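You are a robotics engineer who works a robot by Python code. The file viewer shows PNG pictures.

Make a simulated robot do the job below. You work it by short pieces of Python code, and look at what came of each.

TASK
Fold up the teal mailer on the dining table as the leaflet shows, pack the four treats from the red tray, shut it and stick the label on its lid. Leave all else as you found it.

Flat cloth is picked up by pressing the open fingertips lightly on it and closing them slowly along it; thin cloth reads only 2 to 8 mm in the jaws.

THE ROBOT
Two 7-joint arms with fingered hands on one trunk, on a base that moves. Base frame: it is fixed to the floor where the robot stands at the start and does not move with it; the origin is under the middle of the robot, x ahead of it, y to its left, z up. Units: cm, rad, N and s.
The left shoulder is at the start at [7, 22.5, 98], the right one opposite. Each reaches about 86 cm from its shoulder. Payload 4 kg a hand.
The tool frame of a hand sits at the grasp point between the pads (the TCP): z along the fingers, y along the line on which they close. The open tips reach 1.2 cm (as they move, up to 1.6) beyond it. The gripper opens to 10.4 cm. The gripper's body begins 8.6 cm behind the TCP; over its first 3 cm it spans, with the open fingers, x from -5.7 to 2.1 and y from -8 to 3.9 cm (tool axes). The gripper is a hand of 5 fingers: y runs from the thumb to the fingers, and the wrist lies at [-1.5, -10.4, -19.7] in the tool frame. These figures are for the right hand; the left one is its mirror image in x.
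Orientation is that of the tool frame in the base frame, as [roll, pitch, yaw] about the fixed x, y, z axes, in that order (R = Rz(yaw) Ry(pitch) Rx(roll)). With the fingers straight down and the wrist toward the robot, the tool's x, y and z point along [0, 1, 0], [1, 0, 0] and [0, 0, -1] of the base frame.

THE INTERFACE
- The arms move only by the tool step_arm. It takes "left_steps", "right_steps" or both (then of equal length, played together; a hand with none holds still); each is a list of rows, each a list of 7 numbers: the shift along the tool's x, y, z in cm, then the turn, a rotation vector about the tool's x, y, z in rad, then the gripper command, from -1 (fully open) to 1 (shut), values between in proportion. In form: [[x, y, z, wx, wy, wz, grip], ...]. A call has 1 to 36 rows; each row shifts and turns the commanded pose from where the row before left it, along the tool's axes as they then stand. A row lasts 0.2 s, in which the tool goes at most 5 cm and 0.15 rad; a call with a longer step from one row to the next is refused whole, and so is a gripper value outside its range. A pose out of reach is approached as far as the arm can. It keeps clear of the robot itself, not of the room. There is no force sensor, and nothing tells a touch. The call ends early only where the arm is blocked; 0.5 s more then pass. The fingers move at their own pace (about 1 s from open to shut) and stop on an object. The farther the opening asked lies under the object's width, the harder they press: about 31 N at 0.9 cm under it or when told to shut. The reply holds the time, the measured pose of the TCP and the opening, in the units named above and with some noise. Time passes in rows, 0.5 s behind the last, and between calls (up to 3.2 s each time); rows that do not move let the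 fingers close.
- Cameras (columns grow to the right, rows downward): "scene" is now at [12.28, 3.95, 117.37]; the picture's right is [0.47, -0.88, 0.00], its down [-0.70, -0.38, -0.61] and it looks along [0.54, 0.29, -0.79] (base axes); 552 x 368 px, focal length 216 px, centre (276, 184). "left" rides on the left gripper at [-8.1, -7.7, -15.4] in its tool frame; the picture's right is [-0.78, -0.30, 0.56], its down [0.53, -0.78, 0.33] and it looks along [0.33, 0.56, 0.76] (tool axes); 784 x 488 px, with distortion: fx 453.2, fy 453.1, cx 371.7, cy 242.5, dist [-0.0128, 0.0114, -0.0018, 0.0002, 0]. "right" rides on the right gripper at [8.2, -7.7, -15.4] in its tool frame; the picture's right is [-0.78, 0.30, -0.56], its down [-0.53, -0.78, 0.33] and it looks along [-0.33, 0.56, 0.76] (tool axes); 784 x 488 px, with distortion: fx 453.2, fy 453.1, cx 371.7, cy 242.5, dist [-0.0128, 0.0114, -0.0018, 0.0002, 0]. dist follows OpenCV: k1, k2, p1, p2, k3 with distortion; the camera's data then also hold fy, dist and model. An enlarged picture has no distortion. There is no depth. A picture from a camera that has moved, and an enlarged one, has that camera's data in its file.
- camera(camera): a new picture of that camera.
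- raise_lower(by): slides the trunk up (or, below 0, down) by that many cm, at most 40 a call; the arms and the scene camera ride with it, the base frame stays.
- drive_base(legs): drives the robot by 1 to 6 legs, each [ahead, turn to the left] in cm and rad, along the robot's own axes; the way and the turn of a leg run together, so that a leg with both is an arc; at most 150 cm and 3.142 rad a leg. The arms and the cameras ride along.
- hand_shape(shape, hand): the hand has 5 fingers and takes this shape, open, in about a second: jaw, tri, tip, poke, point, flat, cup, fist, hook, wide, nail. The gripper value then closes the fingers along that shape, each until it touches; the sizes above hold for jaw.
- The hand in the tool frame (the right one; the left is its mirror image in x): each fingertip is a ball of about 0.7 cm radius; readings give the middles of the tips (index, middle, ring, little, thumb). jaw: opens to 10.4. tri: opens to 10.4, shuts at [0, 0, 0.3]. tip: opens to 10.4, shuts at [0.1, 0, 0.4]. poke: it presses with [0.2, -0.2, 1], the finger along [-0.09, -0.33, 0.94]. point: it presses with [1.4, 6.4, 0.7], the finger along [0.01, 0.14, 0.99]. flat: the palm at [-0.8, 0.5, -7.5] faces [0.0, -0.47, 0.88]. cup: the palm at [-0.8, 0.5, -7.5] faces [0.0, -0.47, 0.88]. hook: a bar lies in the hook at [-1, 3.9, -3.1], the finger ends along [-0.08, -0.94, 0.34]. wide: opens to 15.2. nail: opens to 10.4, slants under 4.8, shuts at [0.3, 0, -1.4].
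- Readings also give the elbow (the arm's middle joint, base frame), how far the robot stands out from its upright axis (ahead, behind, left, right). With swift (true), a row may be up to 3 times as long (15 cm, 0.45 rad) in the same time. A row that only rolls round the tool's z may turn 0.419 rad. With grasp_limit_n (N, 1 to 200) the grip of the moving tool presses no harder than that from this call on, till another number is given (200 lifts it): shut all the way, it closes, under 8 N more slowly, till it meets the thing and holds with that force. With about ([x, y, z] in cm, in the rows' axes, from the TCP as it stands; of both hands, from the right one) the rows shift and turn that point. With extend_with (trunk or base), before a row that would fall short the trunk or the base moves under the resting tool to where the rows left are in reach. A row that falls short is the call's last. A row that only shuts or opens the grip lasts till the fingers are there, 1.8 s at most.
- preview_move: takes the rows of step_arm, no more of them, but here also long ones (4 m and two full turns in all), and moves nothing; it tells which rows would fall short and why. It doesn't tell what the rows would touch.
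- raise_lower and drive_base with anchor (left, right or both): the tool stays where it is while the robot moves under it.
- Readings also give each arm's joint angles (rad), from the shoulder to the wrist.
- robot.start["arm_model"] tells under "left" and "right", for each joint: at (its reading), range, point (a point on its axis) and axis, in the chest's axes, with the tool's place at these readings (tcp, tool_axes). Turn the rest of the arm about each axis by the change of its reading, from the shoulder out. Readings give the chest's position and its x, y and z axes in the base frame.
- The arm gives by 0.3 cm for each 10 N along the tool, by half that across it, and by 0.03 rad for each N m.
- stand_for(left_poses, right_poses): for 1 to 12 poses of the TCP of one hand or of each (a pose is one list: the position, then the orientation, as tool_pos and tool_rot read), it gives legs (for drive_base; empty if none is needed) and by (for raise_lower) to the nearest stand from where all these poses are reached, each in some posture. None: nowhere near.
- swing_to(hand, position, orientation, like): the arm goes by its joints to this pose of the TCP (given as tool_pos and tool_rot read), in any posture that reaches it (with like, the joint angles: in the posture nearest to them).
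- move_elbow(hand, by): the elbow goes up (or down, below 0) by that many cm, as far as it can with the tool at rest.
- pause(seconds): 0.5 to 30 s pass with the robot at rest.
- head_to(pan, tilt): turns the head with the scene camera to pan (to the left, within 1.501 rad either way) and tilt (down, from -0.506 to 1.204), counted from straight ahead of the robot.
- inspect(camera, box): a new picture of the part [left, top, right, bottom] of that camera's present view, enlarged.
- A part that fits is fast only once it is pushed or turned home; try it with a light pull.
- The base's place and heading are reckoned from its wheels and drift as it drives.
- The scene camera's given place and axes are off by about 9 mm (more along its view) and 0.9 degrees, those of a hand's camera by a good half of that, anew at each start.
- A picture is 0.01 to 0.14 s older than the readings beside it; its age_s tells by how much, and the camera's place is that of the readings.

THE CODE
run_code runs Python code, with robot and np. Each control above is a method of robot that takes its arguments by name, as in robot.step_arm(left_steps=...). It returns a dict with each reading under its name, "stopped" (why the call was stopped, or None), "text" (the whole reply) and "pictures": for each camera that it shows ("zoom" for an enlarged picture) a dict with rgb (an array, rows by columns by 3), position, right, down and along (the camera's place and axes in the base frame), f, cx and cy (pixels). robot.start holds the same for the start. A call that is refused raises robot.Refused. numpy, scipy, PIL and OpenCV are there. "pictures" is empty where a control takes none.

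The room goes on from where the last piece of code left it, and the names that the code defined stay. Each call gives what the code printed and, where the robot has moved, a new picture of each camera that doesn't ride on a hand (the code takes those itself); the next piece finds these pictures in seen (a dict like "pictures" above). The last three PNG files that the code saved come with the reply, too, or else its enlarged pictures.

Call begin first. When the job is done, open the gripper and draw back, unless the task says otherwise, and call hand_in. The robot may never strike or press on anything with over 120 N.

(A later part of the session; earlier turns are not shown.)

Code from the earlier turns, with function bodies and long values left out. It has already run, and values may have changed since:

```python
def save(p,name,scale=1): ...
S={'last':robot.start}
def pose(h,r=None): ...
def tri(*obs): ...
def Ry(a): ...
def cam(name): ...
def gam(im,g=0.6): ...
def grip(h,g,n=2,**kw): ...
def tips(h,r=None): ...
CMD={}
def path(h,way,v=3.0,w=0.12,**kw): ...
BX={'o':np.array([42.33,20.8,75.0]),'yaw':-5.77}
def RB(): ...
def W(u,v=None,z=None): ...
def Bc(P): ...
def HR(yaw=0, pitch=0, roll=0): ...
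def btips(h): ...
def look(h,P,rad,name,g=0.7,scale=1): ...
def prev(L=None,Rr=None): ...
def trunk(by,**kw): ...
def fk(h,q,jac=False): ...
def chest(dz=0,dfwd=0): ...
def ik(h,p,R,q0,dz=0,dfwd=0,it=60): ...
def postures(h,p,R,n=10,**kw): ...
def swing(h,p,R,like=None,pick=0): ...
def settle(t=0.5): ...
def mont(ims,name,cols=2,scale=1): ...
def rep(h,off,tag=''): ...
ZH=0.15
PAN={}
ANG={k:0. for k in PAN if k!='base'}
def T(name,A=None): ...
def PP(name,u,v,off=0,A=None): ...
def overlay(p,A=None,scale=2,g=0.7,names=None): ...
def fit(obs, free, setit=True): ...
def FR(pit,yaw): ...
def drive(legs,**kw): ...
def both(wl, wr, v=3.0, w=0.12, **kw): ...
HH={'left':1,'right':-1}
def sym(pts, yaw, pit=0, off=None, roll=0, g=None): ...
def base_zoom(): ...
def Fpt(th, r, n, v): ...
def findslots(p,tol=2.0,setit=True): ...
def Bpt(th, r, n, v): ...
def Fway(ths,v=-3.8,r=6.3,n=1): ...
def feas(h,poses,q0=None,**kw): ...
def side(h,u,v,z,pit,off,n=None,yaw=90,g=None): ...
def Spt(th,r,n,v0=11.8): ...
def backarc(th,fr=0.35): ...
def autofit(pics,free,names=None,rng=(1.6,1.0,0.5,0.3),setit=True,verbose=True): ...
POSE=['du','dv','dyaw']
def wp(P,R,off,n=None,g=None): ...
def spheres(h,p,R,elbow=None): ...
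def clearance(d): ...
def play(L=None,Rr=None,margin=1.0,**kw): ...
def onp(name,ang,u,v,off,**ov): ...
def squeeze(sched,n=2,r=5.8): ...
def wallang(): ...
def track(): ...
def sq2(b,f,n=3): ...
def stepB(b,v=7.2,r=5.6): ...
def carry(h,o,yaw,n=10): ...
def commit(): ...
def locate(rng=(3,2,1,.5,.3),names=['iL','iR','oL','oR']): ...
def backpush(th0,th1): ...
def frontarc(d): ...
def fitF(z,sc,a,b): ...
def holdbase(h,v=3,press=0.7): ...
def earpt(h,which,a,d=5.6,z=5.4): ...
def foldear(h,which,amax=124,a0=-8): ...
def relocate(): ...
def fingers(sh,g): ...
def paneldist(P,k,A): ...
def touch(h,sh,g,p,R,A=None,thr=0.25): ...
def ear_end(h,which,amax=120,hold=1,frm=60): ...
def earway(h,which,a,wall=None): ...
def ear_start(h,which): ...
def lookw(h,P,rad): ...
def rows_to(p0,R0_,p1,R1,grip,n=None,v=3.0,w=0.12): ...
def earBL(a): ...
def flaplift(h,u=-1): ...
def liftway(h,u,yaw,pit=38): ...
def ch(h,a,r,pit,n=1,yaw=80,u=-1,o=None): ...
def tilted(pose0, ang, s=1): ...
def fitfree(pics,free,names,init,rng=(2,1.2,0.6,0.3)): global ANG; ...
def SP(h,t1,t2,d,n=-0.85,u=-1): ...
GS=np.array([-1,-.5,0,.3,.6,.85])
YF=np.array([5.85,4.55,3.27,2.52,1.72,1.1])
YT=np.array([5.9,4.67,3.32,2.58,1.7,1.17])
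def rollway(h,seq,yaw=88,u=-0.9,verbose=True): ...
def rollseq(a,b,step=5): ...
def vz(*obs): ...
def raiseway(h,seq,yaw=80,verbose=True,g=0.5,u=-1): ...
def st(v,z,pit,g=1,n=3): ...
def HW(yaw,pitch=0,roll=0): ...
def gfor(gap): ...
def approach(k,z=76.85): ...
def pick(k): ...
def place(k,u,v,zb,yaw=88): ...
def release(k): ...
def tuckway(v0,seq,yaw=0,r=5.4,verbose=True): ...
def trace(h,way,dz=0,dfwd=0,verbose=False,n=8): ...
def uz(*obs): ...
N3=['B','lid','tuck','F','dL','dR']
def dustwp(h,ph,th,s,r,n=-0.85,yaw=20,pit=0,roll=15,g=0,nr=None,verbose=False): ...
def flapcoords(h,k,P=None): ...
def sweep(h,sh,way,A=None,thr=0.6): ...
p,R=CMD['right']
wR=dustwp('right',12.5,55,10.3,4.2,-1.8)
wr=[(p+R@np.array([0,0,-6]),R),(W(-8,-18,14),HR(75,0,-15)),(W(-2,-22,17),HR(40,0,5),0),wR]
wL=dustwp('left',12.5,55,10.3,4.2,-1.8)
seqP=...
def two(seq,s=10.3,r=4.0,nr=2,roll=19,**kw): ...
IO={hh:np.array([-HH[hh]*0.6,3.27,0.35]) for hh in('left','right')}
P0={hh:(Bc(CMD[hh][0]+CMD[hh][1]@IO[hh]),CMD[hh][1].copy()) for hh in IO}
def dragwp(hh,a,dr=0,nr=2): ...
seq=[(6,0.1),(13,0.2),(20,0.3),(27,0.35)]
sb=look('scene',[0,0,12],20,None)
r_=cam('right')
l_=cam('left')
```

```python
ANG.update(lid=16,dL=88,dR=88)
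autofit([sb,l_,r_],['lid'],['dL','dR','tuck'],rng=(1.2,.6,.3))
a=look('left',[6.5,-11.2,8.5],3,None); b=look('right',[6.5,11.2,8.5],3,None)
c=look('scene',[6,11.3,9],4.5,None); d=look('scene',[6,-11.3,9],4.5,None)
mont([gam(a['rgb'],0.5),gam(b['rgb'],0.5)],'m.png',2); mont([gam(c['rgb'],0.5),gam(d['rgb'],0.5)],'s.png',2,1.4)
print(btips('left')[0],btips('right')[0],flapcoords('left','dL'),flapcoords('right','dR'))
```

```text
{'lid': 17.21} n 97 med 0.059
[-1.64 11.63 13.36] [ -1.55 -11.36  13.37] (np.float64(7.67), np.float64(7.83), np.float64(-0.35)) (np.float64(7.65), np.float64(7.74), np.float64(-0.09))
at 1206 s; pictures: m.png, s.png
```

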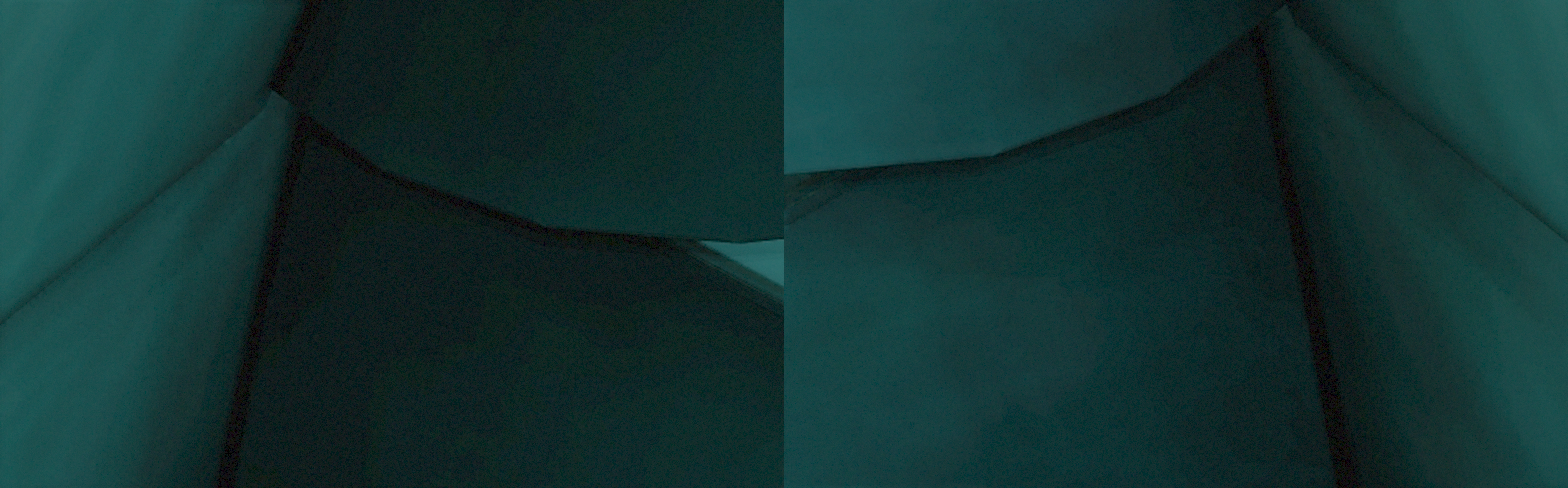

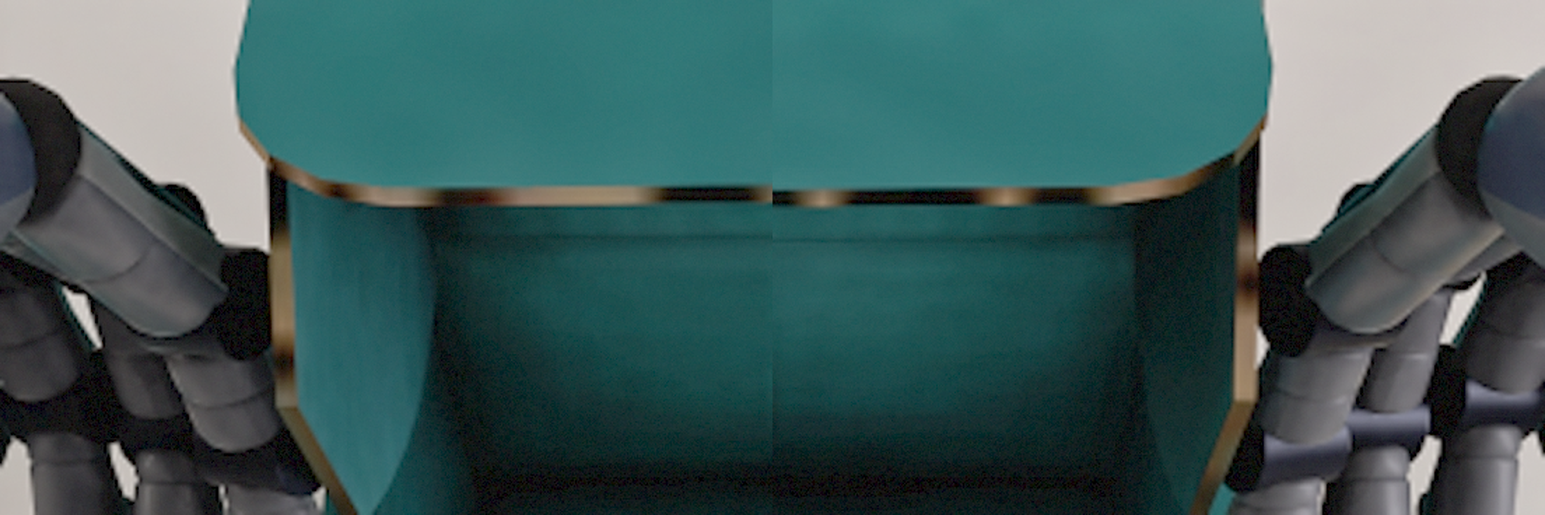

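```python
def shift(hh,d,n=3): return (CMD[hh][0]+RB()@np.array(d,float),CMD[hh][1],None,n)
both([shift('left',[0,2,0]),shift('left',[0,4.5,0])],[shift('right',[0,-2,0]),shift('right',[0,-4.5,0])],quiet=True); settle()
sb=look('scene',[0,0,12],20,None); r_=cam('right'); l_=cam('left')
save(overlay(sb,scale=1.4,names=N3+['oL']),'s.png'); mont([overlay(l_,scale=1,names=['dL','lid','oL']),overlay(r_,scale=1,names=['dR','lid','oR'])],'m.png',2)
```

```text
at 1208 s; pictures: scene, s.png, m.png
```

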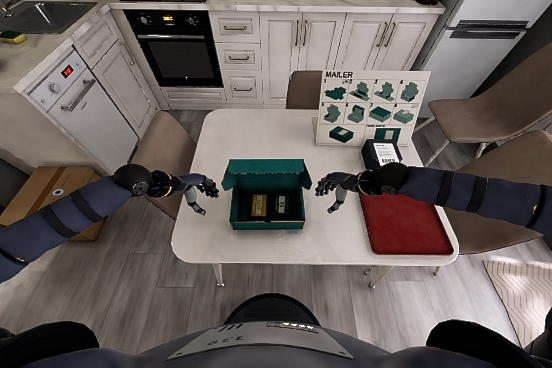

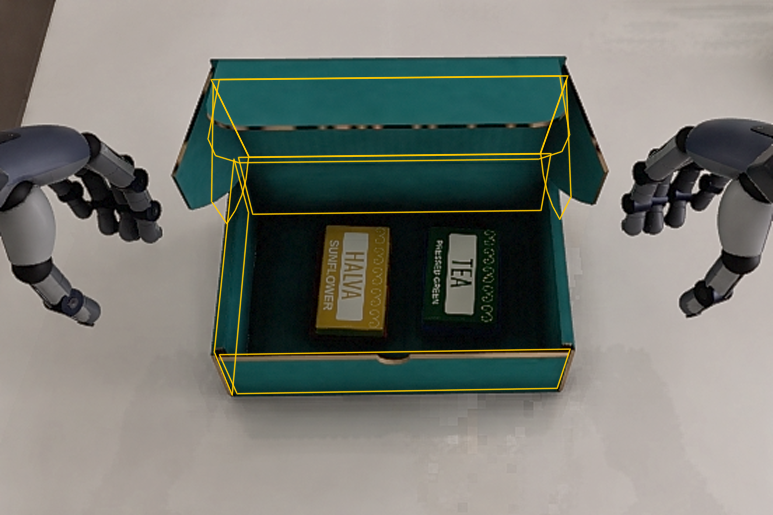

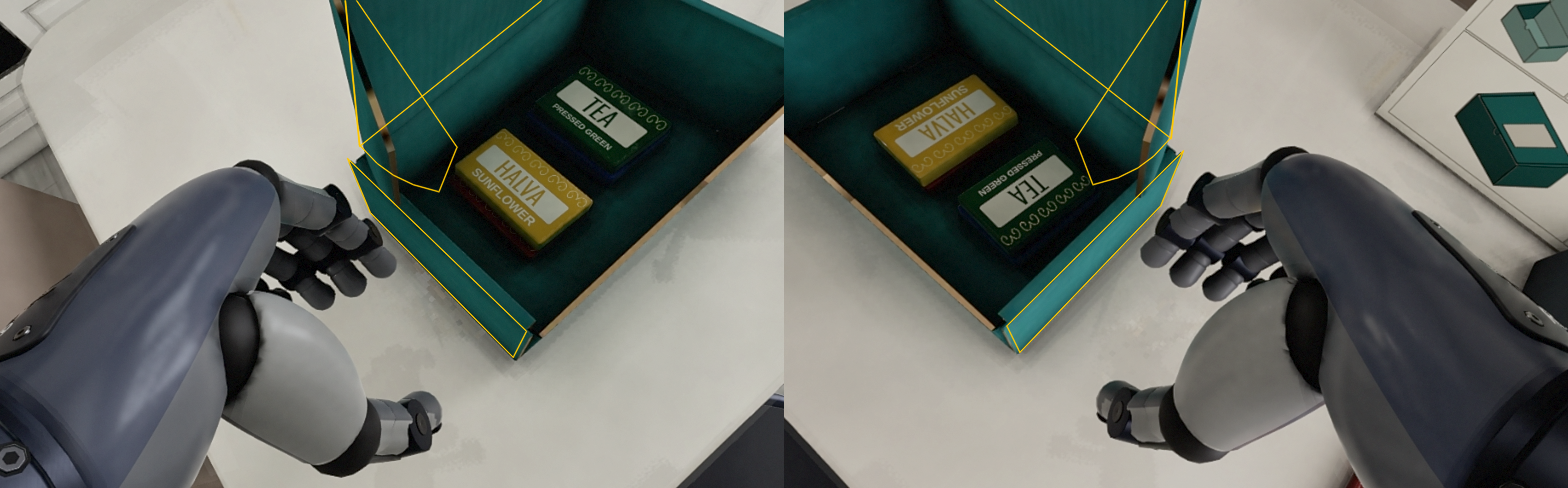

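```python
ANG.update(lid=12,dL=66,dR=64)
autofit([sb,l_,r_],POSE+['lid','dL','dR'],['F','oL','oR','dL','dR'],rng=(1.2,.6,.3)); print(BX)
def cornerwp(h,ph,th,s,r,yaw,pit,roll,g,n=-0.85,follow=1.0,ph0=12,nr=None):
    S_=HH[h]; k='dL' if h=='left' else 'dR'; A=dict(ANG,lid=ph,dL=th,dR=th); P=PP(k,15.7+s,S_*(11+r),n,A)
    tilt=(ph0+ANG['B']-90)+follow*(ph-ph0)
    R=RB()@Ry(-tilt)@RB().T@HR(-S_*yaw,pit,-S_*roll); off=np.array([0,-np.interp(g,GS,YT),0.27])
    return wp(P,R,off,nr,g),A
def mind(h,sh,g,w,A,excl):
    P,r,nm=fingers(sh,g); P=Bc(w[0]+(P*[-HH[h],1,1])@w[1].T); best=(99,'')
    m=np.array([not any(n_.startswith(e) for e in excl) for n_ in nm])
    for k in PAN:
        d=(paneldist(P,k,A)-r)[m]
        if d.min()<best[0]: best=(round(d.min(),2),k+':'+np.array(nm)[m][d.argmin()])
    return best
def idxn(h,g,w,A):
    R_,t_=T('lid',A); Q=(Bc(w[0]+w[1]@np.array([-HH[h]*0.6,np.interp(g,GS,YF),0.35]))-t_)@R_; return np.round([Q[0]-15.7,Q[1],ZH-Q[2]],2)
res=[]
for g in (-0.3,):
 for s in (9,10.5):
  for yaw in (35,50,60):
   for pit in (0,15,30):
    for roll in (0,20,40):
        w,A=cornerwp('right',30,92,s,4,yaw,pit,roll,g); I=idxn('right',g,w,A); r=4+(I[2]-0.85)
        w,A=cornerwp('right',30,92,s,r,yaw,pit,roll,g); I=idxn('right',g,w,A)
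        if 3<r<5.6 and I[0]<14: res.append((mind('right','jaw',g,w,A,['ttip','t2','itip','i2']),g,s,yaw,pit,roll,round(r,1),I.tolist()))
for x in sorted(res,key=lambda x:-x[0][0])[:14]: print(x)
```

```text
{'du': 0.23, 'dv': -0.04, 'dyaw': 0.26, 'lid': 14.87, 'dL': 66.64, 'dR': 69.07} n 211 med 0.134
{'o': array([43.06, 22.5 , 75.  ]), 'yaw': np.float64(-3.1100144893797728)}
((np.float64(0.68), 'dR:t1.7'), -0.3, 9, 50, 0, 40, np.float64(4.0), [9.32, -5.13, 0.85])
((np.float64(0.68), 'dR:t1.7'), -0.3, 10.5, 50, 0, 40, np.float64(4.0), [10.82, -5.13, 0.85])
((np.float64(0.66), 'lid:i1.7'), -0.3, 9, 35, 0, 40, np.float64(5.5), [9.32, -6.55, 0.85])
((np.float64(0.66), 'lid:i1.7'), -0.3, 10.5, 35, 0, 40, np.float64(5.5), [10.82, -6.55, 0.85])
((np.float64(0.64), 'lid:i1.7'), -0.3, 9, 50, 15, 40, np.float64(3.8), [11.43, -5.41, 0.85])
((np.float64(0.64), 'lid:i1.7'), -0.3, 10.5, 50, 15, 40, np.float64(3.8), [12.93, -5.41, 0.85])
((np.float64(0.43), 'lid:i1.7'), -0.3, 9, 50, 30, 40, np.float64(3.2), [13.36, -6.12, 0.85])
((np.float64(0.38), 'lid:i1.7'), -0.3, 9, 35, 15, 40, np.float64(5.2), [11.43, -6.77, 0.85])
((np.float64(0.38), 'lid:i1.7'), -0.3, 10.5, 35, 15, 40, np.float64(5.2), [12.93, -6.77, 0.85])
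((np.float64(0.37), 'lid:i1.7'), -0.3, 10.5, 35, 0, 20, np.float64(5.5), [10.63, -6.49, 0.86])
((np.float64(0.29), 'dR:t1.7'), -0.3, 9, 35, 0, 20, np.float64(5.5), [9.13, -6.49, 0.86])
((np.float64(0.19), 'lid:i1.7'), -0.3, 9, 50, 15, 20, np.float64(3.7), [11.24, -5.32, 0.85])
((np.float64(0.19), 'lid:i1.7'), -0.3, 10.5, 50, 15, 20, np.float64(3.7), [12.74, -5.32, 0.85])
((np.float64(0.14), 'dR:t1.7'), -0.3, 10.5, 50, 0, 20, np.float64(3.9), [10.63, -5.08, 0.85])
at 1208 s; pictures: none, as the robot has not moved
```

```python
ANG['F']=87.5
autofit([sb,l_,r_],POSE,['F','oL','oR'],rng=(0.8,.5,.3)); print(BX)
autofit([sb,l_,r_],['lid','dL','dR'],['lid','dL','dR'],rng=(1.0,.6,.3))
def corner(h,ph,th=92,s=10.5,gap=0.0,n=-0.7,yaw=48,pit=0,roll=33,g=-0.3,follow=0.75,nr=None,verbose=False):
    w,A=cornerwp(h,ph,th,s,4,yaw,pit,roll,g,n,follow); r=4+(idxn(h,g,w,A)[2]-0.85-gap)
    w,A=cornerwp(h,ph,th,s,r,yaw,pit,roll,g,n,follow,nr=nr)
    if verbose: print(ph,th,'r %.1f'%r,idxn(h,g,w,A),mind(h,'jaw',g,w,A,['ttip','t2','itip','i2']),'thumb',Bc(w[0]+w[1]@np.array([0,-4.15,.27])))
    return w
for hh in ('right','left'):
    ww=[corner(hh,ph,verbose=(hh=='right')) for ph in (12,25,40,50,59)]; feas(hh,[w[:2] for w in ww[::2]])
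save(overlay(sb,scale=1.4,names=N3+['oL','oR']),'s.png')
```

```text
{'du': 0.02, 'dv': -0.01, 'dyaw': 0.04} n 127 med 0.17
{'o': array([43.08, 22.49, 75.  ]), 'yaw': np.float64(-3.068208059923911)}
{'lid': 12.72, 'dL': 66.01, 'dR': 70.57} n 153 med 0.133
12 92 r 4.2 [10.76 -5.12  0.85] (np.float64(0.39), 'dR:t1.7') thumb [  1.89 -11.57  17.65]
25 92 r 4.2 [10.47 -5.12  0.85] (np.float64(0.38), 'dR:t1.7') thumb [ -0.1  -11.57  16.04]
40 92 r 4.2 [10.14 -5.12  0.85] (np.float64(0.38), 'dR:t1.7') thumb [ -1.88 -11.57  13.69]
50 92 r 4.2 [ 9.92 -5.12  0.85] (np.float64(0.37), 'dR:t1.7') thumb [ -2.69 -11.57  11.91]
59 92 r 4.1 [ 9.72 -5.12  0.85] (np.float64(0.37), 'dR:t1.7') thumb [ -3.14 -11.57  10.23]
   r [ 0.75  0.6  -0.89  1.46  1.55 -0.99 -0.31] err 0.0 margin 1.0 elbow [-22.84 -40.46  33.99]
   r [ 0.47  0.73 -0.85  1.77  1.31 -0.63 -0.42] err 0.0 margin 0.74 elbow [-30.24 -43.85  31.43]
   r [ 0.39  0.8  -0.98  1.81  1.21 -0.27 -0.55] err 0.0 margin 0.7 elbow [-32.9  -45.5   31.73]
   l [ 0.66  0.62 -0.76  1.5   1.5  -1.04 -0.3 ] err 0.0 margin 0.97 elbow [-23.19  39.82  32.69]
   l [ 0.4   0.76 -0.77  1.8   1.3  -0.63 -0.42] err 0.0 margin 0.71 elbow [-30.26  43.84  31.4 ]
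   l [ 0.35  0.85 -0.95  1.84  1.19 -0.24 -0.52] err 0.0 margin 0.68 elbow [-32.4   45.78  32.38]
at 1208 s; pictures: s.png
```

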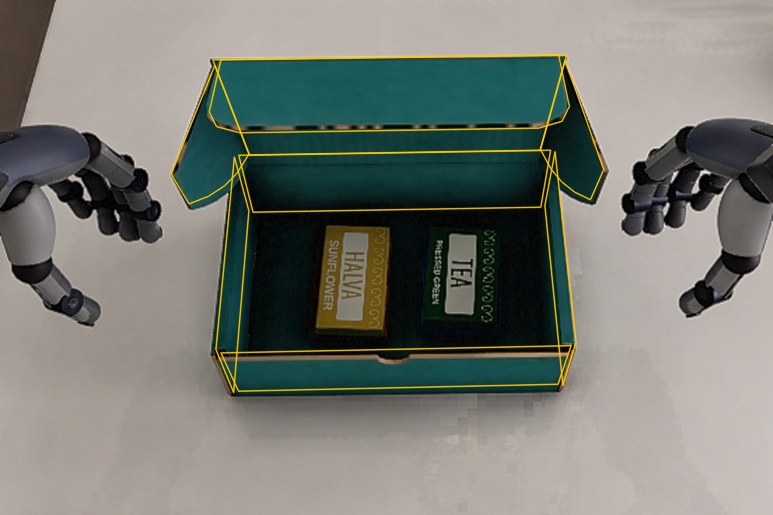

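```python
zl=look('left',[-7.7,12,4],5,None); zr=look('right',[-7.7,-12,4],5,None); zs=look('scene',[-7.7,0,4],13,None)
mont([overlay(zl,scale=1,names=['F','oL','sL']),overlay(zr,scale=1,names=['F','oR','sR'])],'m.png',2); save(overlay(zs,scale=2,names=['F']),'s.png')
```

```text
at 1208 s; pictures: m.png, s.png
```

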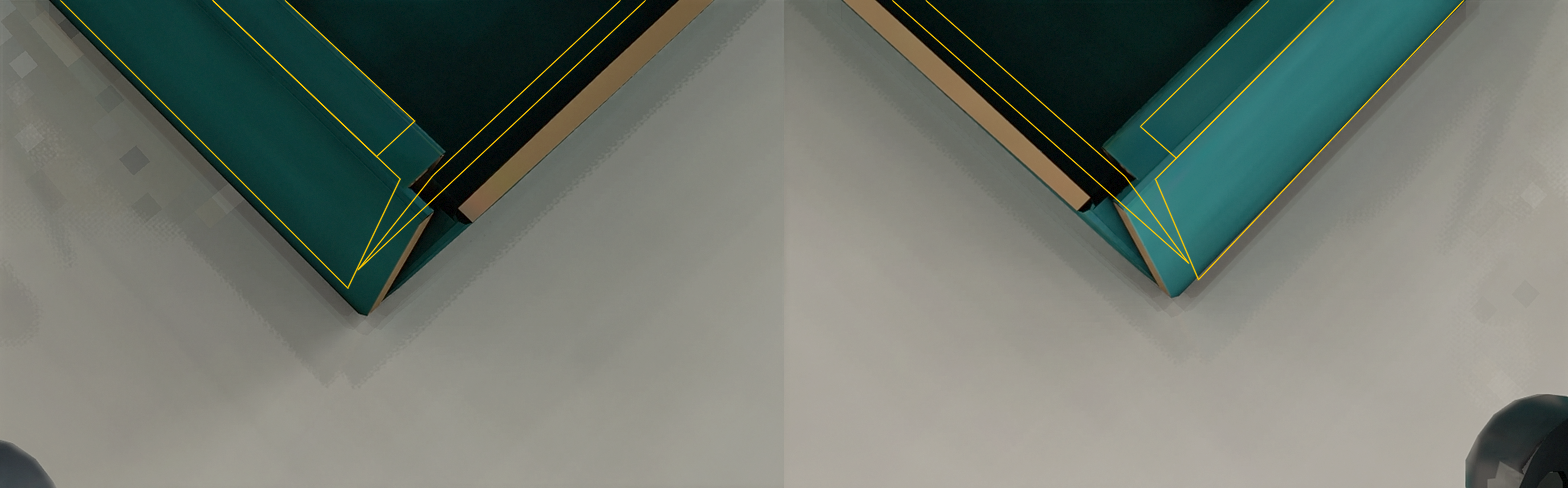

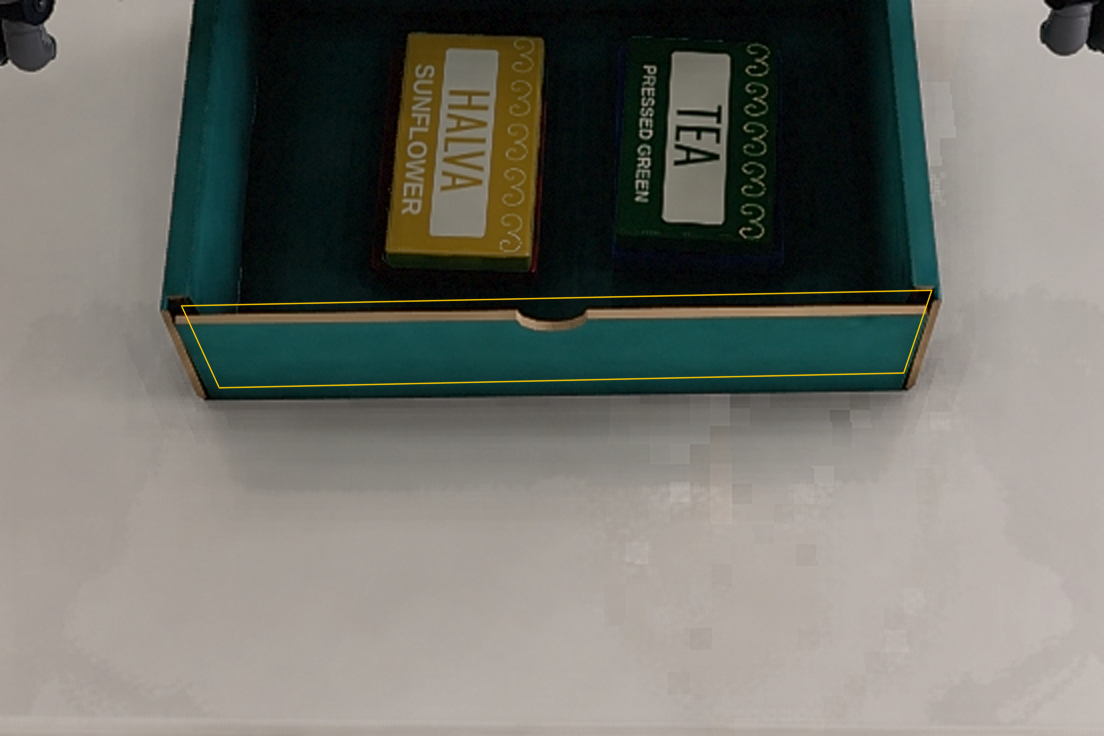

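```python
ob=[(zl,1,'oL',-7.75,12.15,368,313),(zl,1,'oL',-7.75,19.95,432,210),(zl,1,'sL',-7.35,20.65,444,152),(zr,1,'oR',-7.75,-12.15,1170-784,294),(zr,1,'oR',-7.75,-19.95,1114-784,201),(zr,1,'sR',-7.35,-20.65,1104-784,151),
    (zs,2,'oL',-7.75,12.15,203,397),(zs,2,'oL',-7.75,19.95,165,311),(zs,2,'oR',-7.75,-12.15,910,388),(zs,2,'oR',-7.75,-19.95,939,299),(zl,1,'F',-15.4,11.8,465,216),(zr,1,'F',-15.4,-11.8,1085-784,207)]
fit(ob,POSE+['F']); commit(); print(BX)
print('rim L inner',Bc(tri((zl,458,209),(zs,175/2,316/2))[0]),'rim R inner',Bc(tri((zr,1091-784,203),(zs,929/2,305/2))[0]))
print('strip L inner',Bc(tri((zl,444,152),(zs,188/2,296/2))[0]),'strip R inner',Bc(tri((zr,1104-784,151),(zs,912/2,286/2))[0]))
autofit([sb,l_,r_],['lid','dL','dR'],['lid','dL','dR'],rng=(1.0,.6,.3))
zs2=look('scene',[4,0,18],15,None); zl2=look('left',[3,9,21],7,None); zr2=look('right',[3,-9,21],7,None)
save(overlay(zs2,scale=2,names=N3),'s.png'); mont([overlay(zl2,scale=1,names=N3),overlay(zr2,scale=1,names=N3)],'m.png',2)
```

```text
{'du': -0.5, 'dv': 0.1, 'dyaw': -0.1, 'F': 86.8} res 6.3
{'o': array([42.54, 22.6 , 75.  ]), 'yaw': np.float64(-3.1455995828941665)}
rim L inner [-7.95 11.83  8.1 ] rim R inner [ -7.97 -11.8    7.87]
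strip L inner [-7.35 11.45  8.24] strip R inner [ -7.3  -11.35   7.8 ]
{'lid': 10.81, 'dL': 68.7, 'dR': 70.41} n 156 med 0.069
at 1208 s; pictures: s.png, m.png
```

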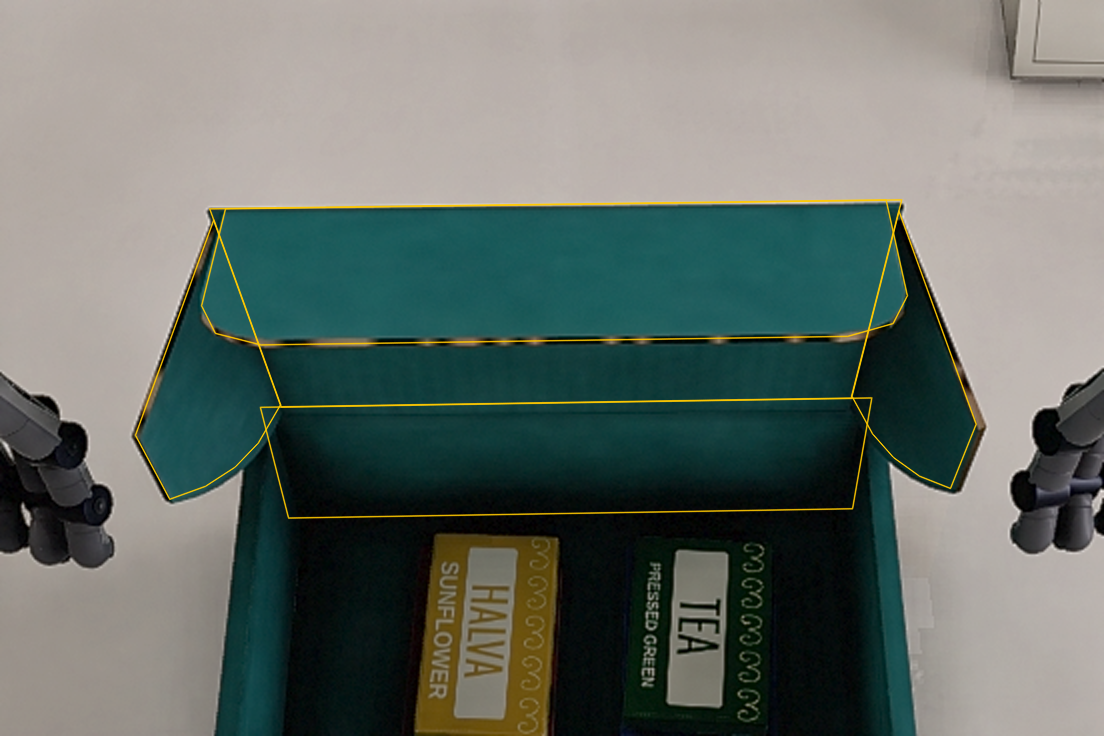

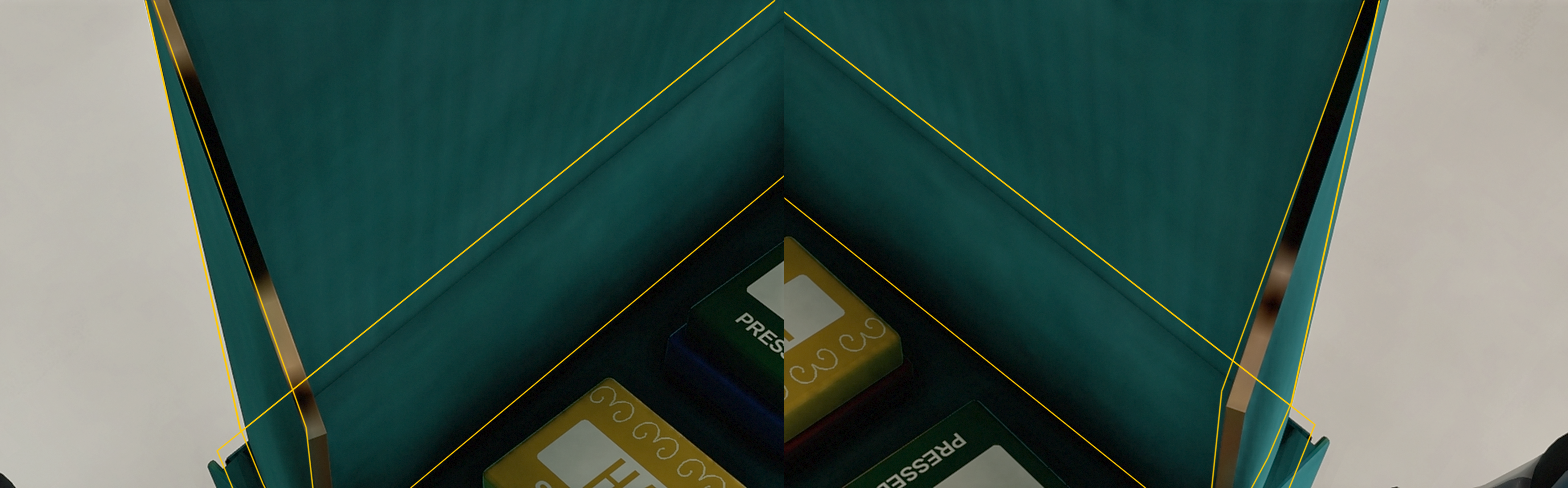

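```python
ways={}
for hh in('left','right'):
    S_=HH[hh]; c0=corner(hh,11,92,gap=0.7); sh_=lambda d:(c0[0]+RB()@np.array([d[0],S_*d[1],d[2]]),c0[1],-0.3)
    ways[hh]=[(CMD[hh][0]+RB()@np.array([1,S_*3,3]),CMD[hh][1],-0.3),sh_((1,12,1)),sh_((0.8,3.2,0))]
    print(hh,sweep(hh,'jaw',ways[hh],thr=0.5))
both(ways['left'],ways['right'],quiet=True); settle()
both([corner('left',11,92,gap=0.7,nr=4)],[corner('right',11,92,gap=0.7,nr=4)],quiet=True); settle()
sb=look('scene',[2,0,13],20,None); r_=cam('right'); l_=cam('left')
ANG.update(dL=91,dR=91)
print(btips('left')[[0,4]].ravel(),btips('right')[[0,4]].ravel())
save(overlay(sb,scale=1.4,names=N3+['oL']),'s.png'); mont([overlay(l_,scale=1,names=['dL','lid','oL']),overlay(r_,scale=1,names=['dR','lid','oR'])],'m.png',2)
```

```text
left []
right []
[ 7.63  5.06 18.97  2.53 11.61 17.87] [  7.85  -5.14  19.04   2.79 -11.59  17.93]
at 1213 s; pictures: scene, s.png, m.png
```

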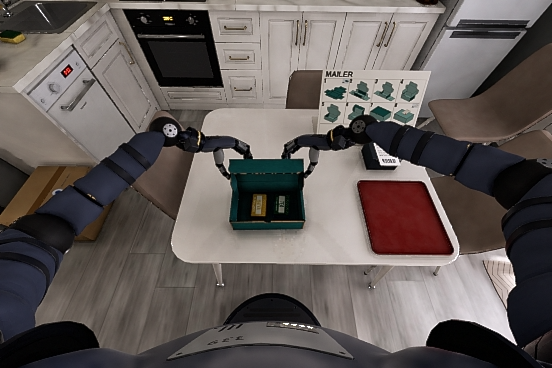

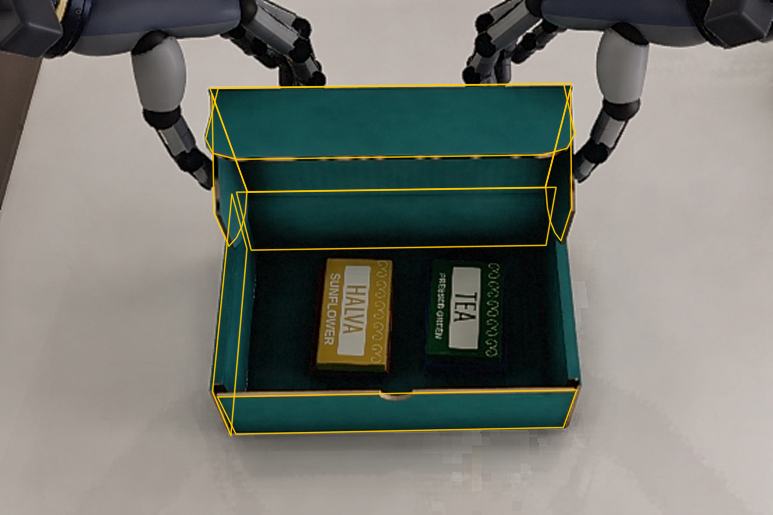

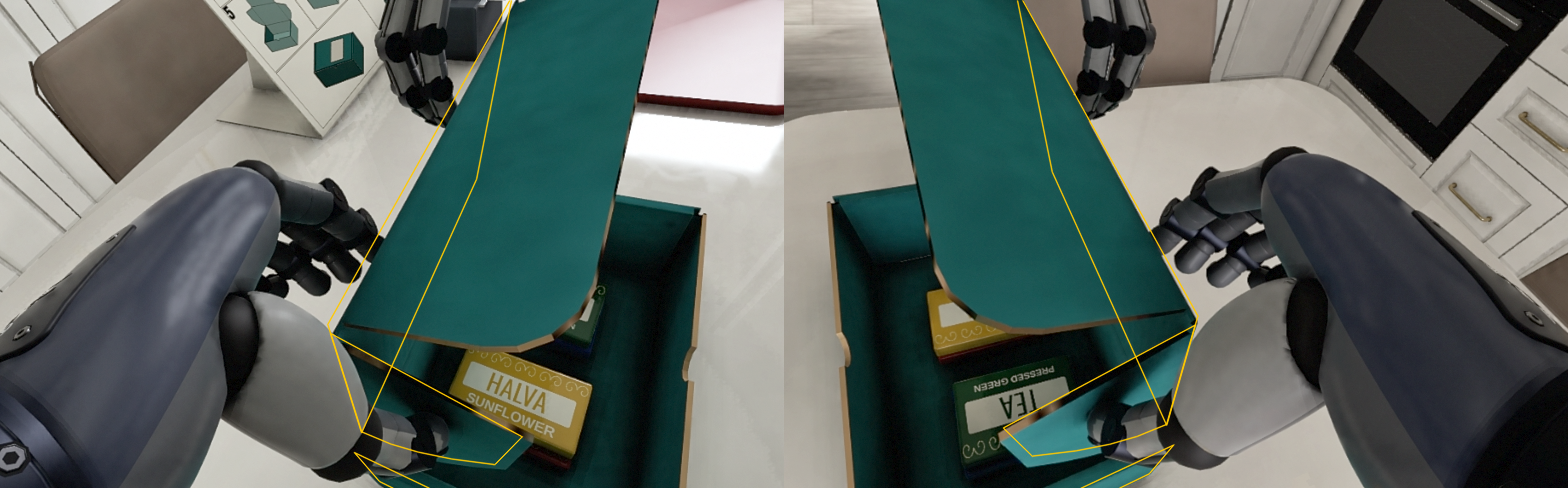

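```python
def cc(seq,nr=2,**kw):
    both([corner('left',ph,th,gap=gp,n=n,nr=nr) for ph,th,gp,n in seq],[corner('right',ph,th,gap=gp,n=n,nr=nr) for ph,th,gp,n in seq],**kw); settle()
cc([(11,93,0.5,-.55),(14,93,0,-.55),(21,93,0,-.55),(28,93,0,-.55)])
sb=look('scene',[2,0,13],20,None); r_=cam('right'); l_=cam('left')
ANG.update(lid=28,dL=93,dR=93)
print(btips('left')[[0,4]].ravel(),btips('right')[[0,4]].ravel())
save(overlay(sb,scale=1.4,names=N3+['oL']),'s.png'); mont([overlay(l_,scale=1,names=['dL','lid','oL']),overlay(r_,scale=1,names=['dR','lid','oR'])],'m.png',2)
```

```text
l [ 2.12  8.25 16.88] err [ 0.05 -0.11 -0.04] rot [ 0.1  0.1 -0.1] w 7.05 t 1215.4
r [ 2.19 -8.23 16.99] err [0.12 0.13 0.07] rot [-0.2  0.2  0. ] w 6.72 t 1215.4
[ 4.19  4.72 17.63 -0.01 10.63 15.82] [  4.24  -4.74  17.8   -0.49 -11.18  15.64]
at 1216 s; pictures: scene, s.png, m.png
```

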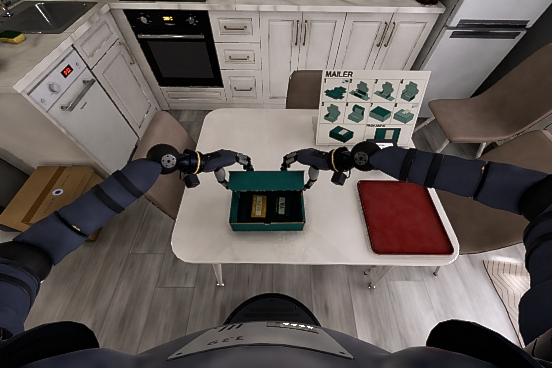

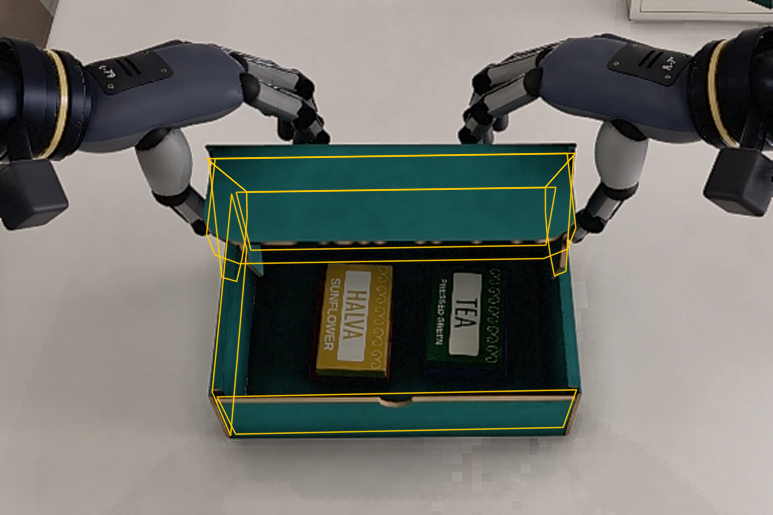

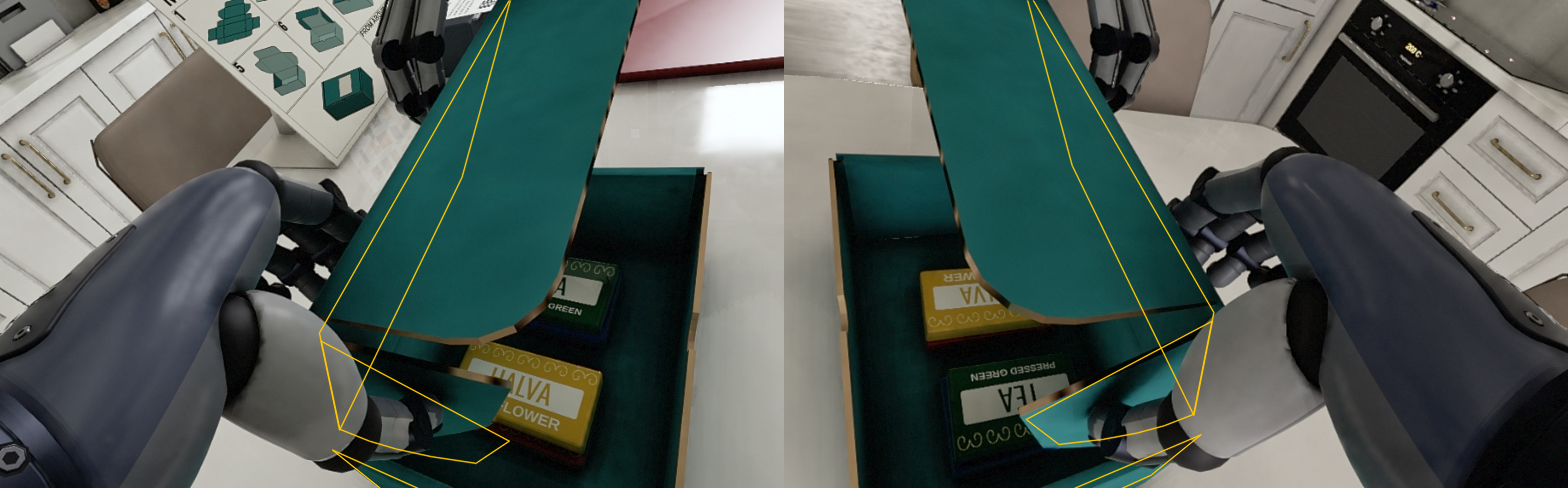

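```python
ANG.update(lid=24,dL=105,dR=94)
ob=[(sb,1.4,'oL',-7.75,12.15,231,438),(sb,1.4,'oL',-7.75,19.95,211,394),(sb,1.4,'oR',-7.75,-12.15,568,433),(sb,1.4,'oR',-7.75,-19.95,583,391),(sb,1.4,'lid',30.7,11,207,147),(sb,1.4,'lid',30.7,-11,576,144),
(l_,1,'dL',27.6,17.9,511,385),(l_,1,'dL',22.2,17.9,492,417),(r_,1,'dR',27.6,-17.9,1020-784,410),(r_,1,'dR',22.2,-17.9,1050-784,446),(l_,1,'oR',-7.75,-19.95,706,168),(r_,1,'oL',-7.75,19.95,834-784,155)]
fit(ob,POSE+['lid','dL','dR','dp'],setit=False)
fit(ob,POSE+['lid','dL','dR'],setit=False)
for hh in('left','right'):
    p,R=pose(hh); print(hh,np.round((tips(hh)-p)@R,2).tolist(),S['last'][hh+'_gripper_width'])
a=look('left',[5,11.2,8.5],4,None); b=look('right',[5,-11.2,8.5],4,None); mont([gam(a['rgb'],0.5),gam(b['rgb'],0.5)],'m.png',2)
c=look('scene',[2,11.3,9],5,None); d=look('scene',[2,-11.3,9],5,None); mont([gam(c['rgb'],0.5),gam(d['rgb'],0.5)],'s.png',2,1.4)
```

```text
{'du': -0.5, 'dv': -0.1, 'dyaw': -0.5, 'lid': 23.8, 'dL': 106.8, 'dR': 93.7, 'dp': -0.9} res 6.1
{'du': -0.6, 'dv': -0.1, 'dyaw': -0.5, 'lid': 24.6, 'dL': 107.1, 'dR': 94.0} res 6.0
left [[-0.58, 4.03, 0.46], [1.1, 3.69, 0.41], [2.69, 3.62, -0.05], [4.34, 3.78, -1.34], [-0.07, -3.43, 0.22]] 6.02
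right [[0.58, 4.09, 0.41], [-1.22, 4.04, 0.42], [-2.79, 4.13, 0.04], [-4.31, 4.22, -1.2], [0.1, -4.17, 0.36]] 6.72
at 1216 s; pictures: m.png, s.png
```

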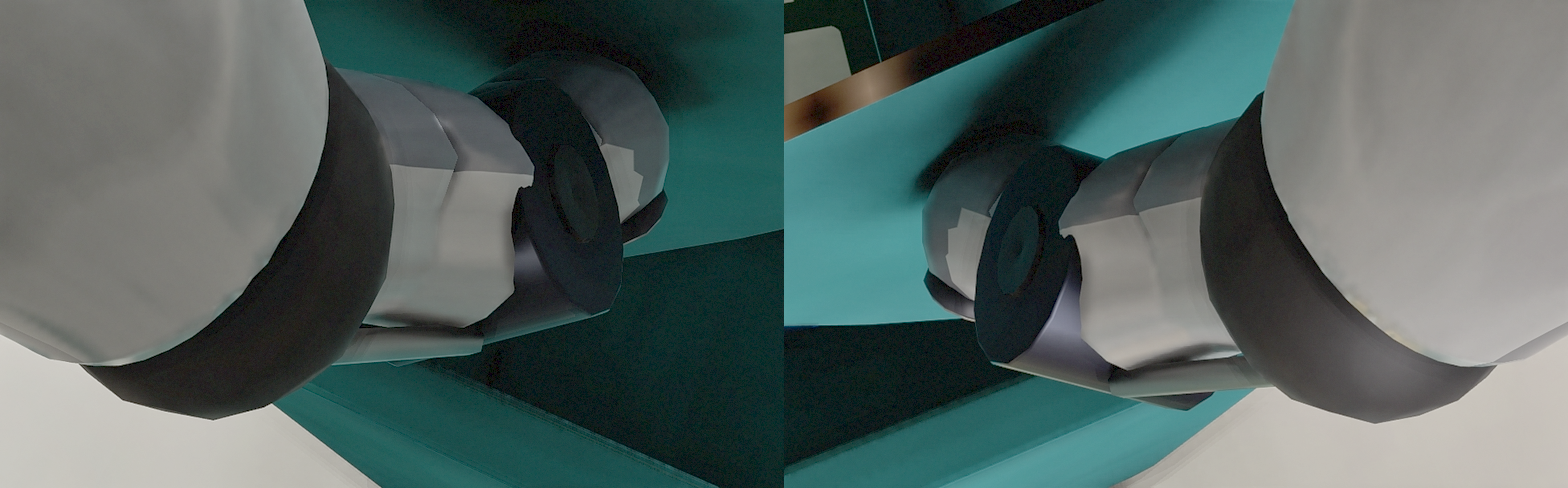

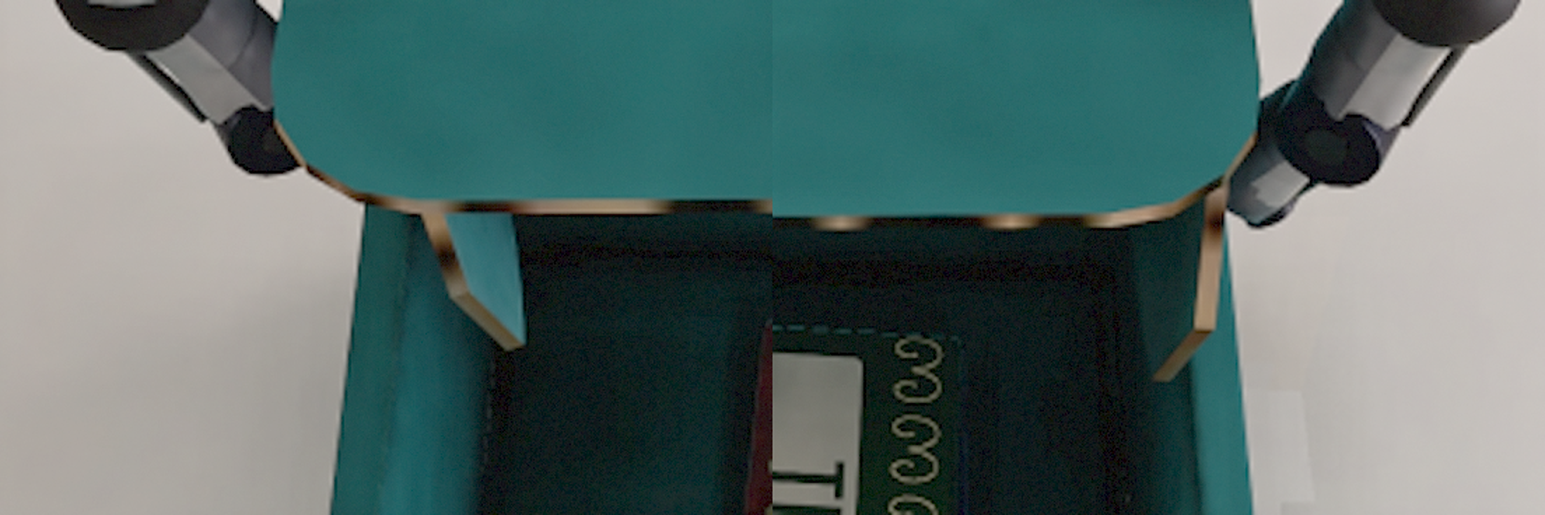

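```python
BX['o']=W(-0.6,-0.1,0); BX['yaw']+=-0.5
def cc(seq,nr=2,**kw):
    both([corner('left',ph,th,s=s,gap=gp,n=n,nr=nr,g=gl) for ph,th,s,gp,n,gl,gr in seq],[corner('right',ph,th,s=s,gap=gp,n=n,nr=nr,g=gr) for ph,th,s,gp,n,gl,gr in seq],**kw); settle()
cc([(27,92,10.3,0,-.65,-0.4,-0.3),(35,92,9.9,0,-.65,-0.4,-0.3),(43,92,9.6,0,-.65,-0.4,-0.3)])
sb=look('scene',[0,0,11],20,None); r_=cam('right'); l_=cam('left')
ANG.update(lid=42,dL=92,dR=92)
print(btips('left')[[0,4]].ravel(),btips('right')[[0,4]].ravel())
save(overlay(sb,scale=1.4,names=N3+['oL']),'s.png'); mont([overlay(l_,scale=1,names=['dL','lid','oL']),overlay(r_,scale=1,names=['dR','lid','oR'])],'m.png',2)
```

```text
l [ 0.59  8.04 14.37] err [-0.02 -0.28  0.21] rot [-0.2  0.1 -0.1] w 5.85 t 1217.6
r [ 0.79 -8.57 14.48] err [ 0.08 -0.03  0.19] rot [ 0.  -0.1 -0. ] w 6.71 t 1217.6
[ 2.45  4.59 15.37 -1.4  10.76 12.63] [  2.53  -5.07  15.5   -1.56 -11.48  12.53]
at 1219 s; pictures: scene, s.png, m.png
```

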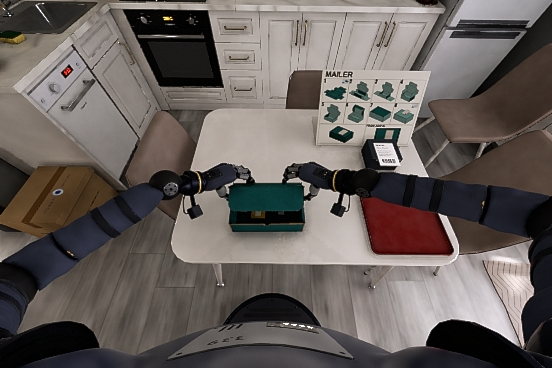

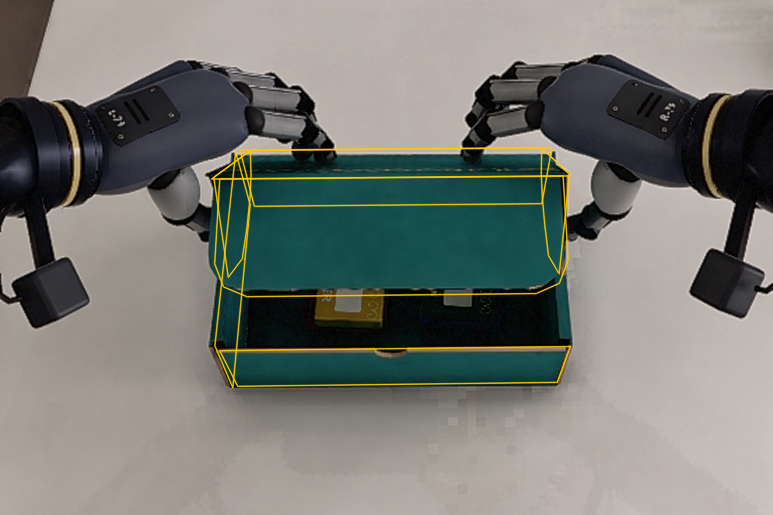

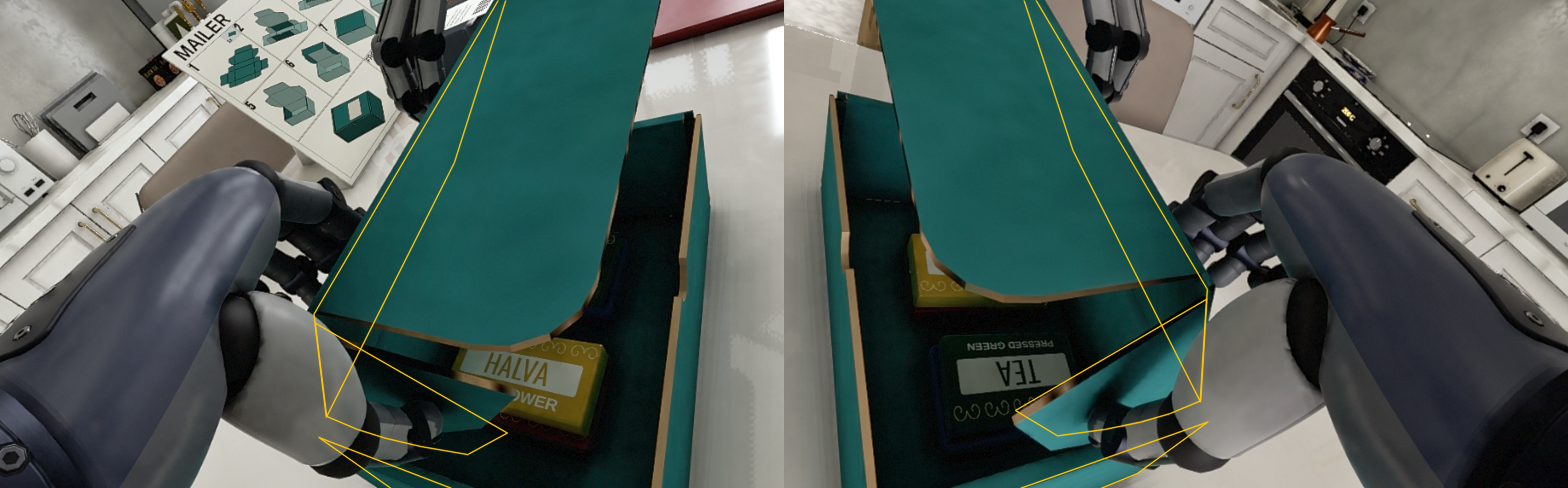

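```python
cc2=[(47,9.6),(53,9.7),(58,9.9)]
wl=[corner('left',ph,90,s=s,gap=0,n=-1.3,nr=2,g=-0.4) for ph,s in cc2]; wr=[corner('right',ph,91,s=s,gap=0,n=-.7,nr=2,g=-0.3) for ph,s in cc2]
print([Bc(w[0]+w[1]@np.array([0,-4.15,.27])) for w in wr])
both(wl,wr); settle()
sb=look('scene',[0,0,10],20,None); r_=cam('right'); l_=cam('left')
ANG.update(lid=57,dL=91,dR=91)
print(btips('left')[[0,4]].ravel(),btips('right')[[0,4]].ravel())
save(overlay(sb,scale=1.4,names=N3+['oL']),'s.png'); mont([overlay(l_,scale=1,names=['dL','tuck','oL','F']),overlay(r_,scale=1,names=['dR','tuck','oR','F'])],'m.png',2)
```

```text
[array([ -1.84, -11.64,  11.83]), array([ -2.24, -11.64,  10.86]), array([ -2.6 , -11.64,  10.08])]
l [-0.92  8.96 12.15] err [-0.13 -0.17  0.02] rot [-0.2  0.  -0.1] w 5.82 t 1220.4
r [-0.61 -8.75 12.54] err [ 0.11 -0.09  0.26] rot [-0.  -0.1 -0. ] w 5.5 t 1220.4
[ 0.65  5.42 13.74 -2.61 11.65 10.05] [  0.69  -5.62  13.8   -2.25 -11.48  10.57]
at 1221 s; pictures: scene, s.png, m.png
```

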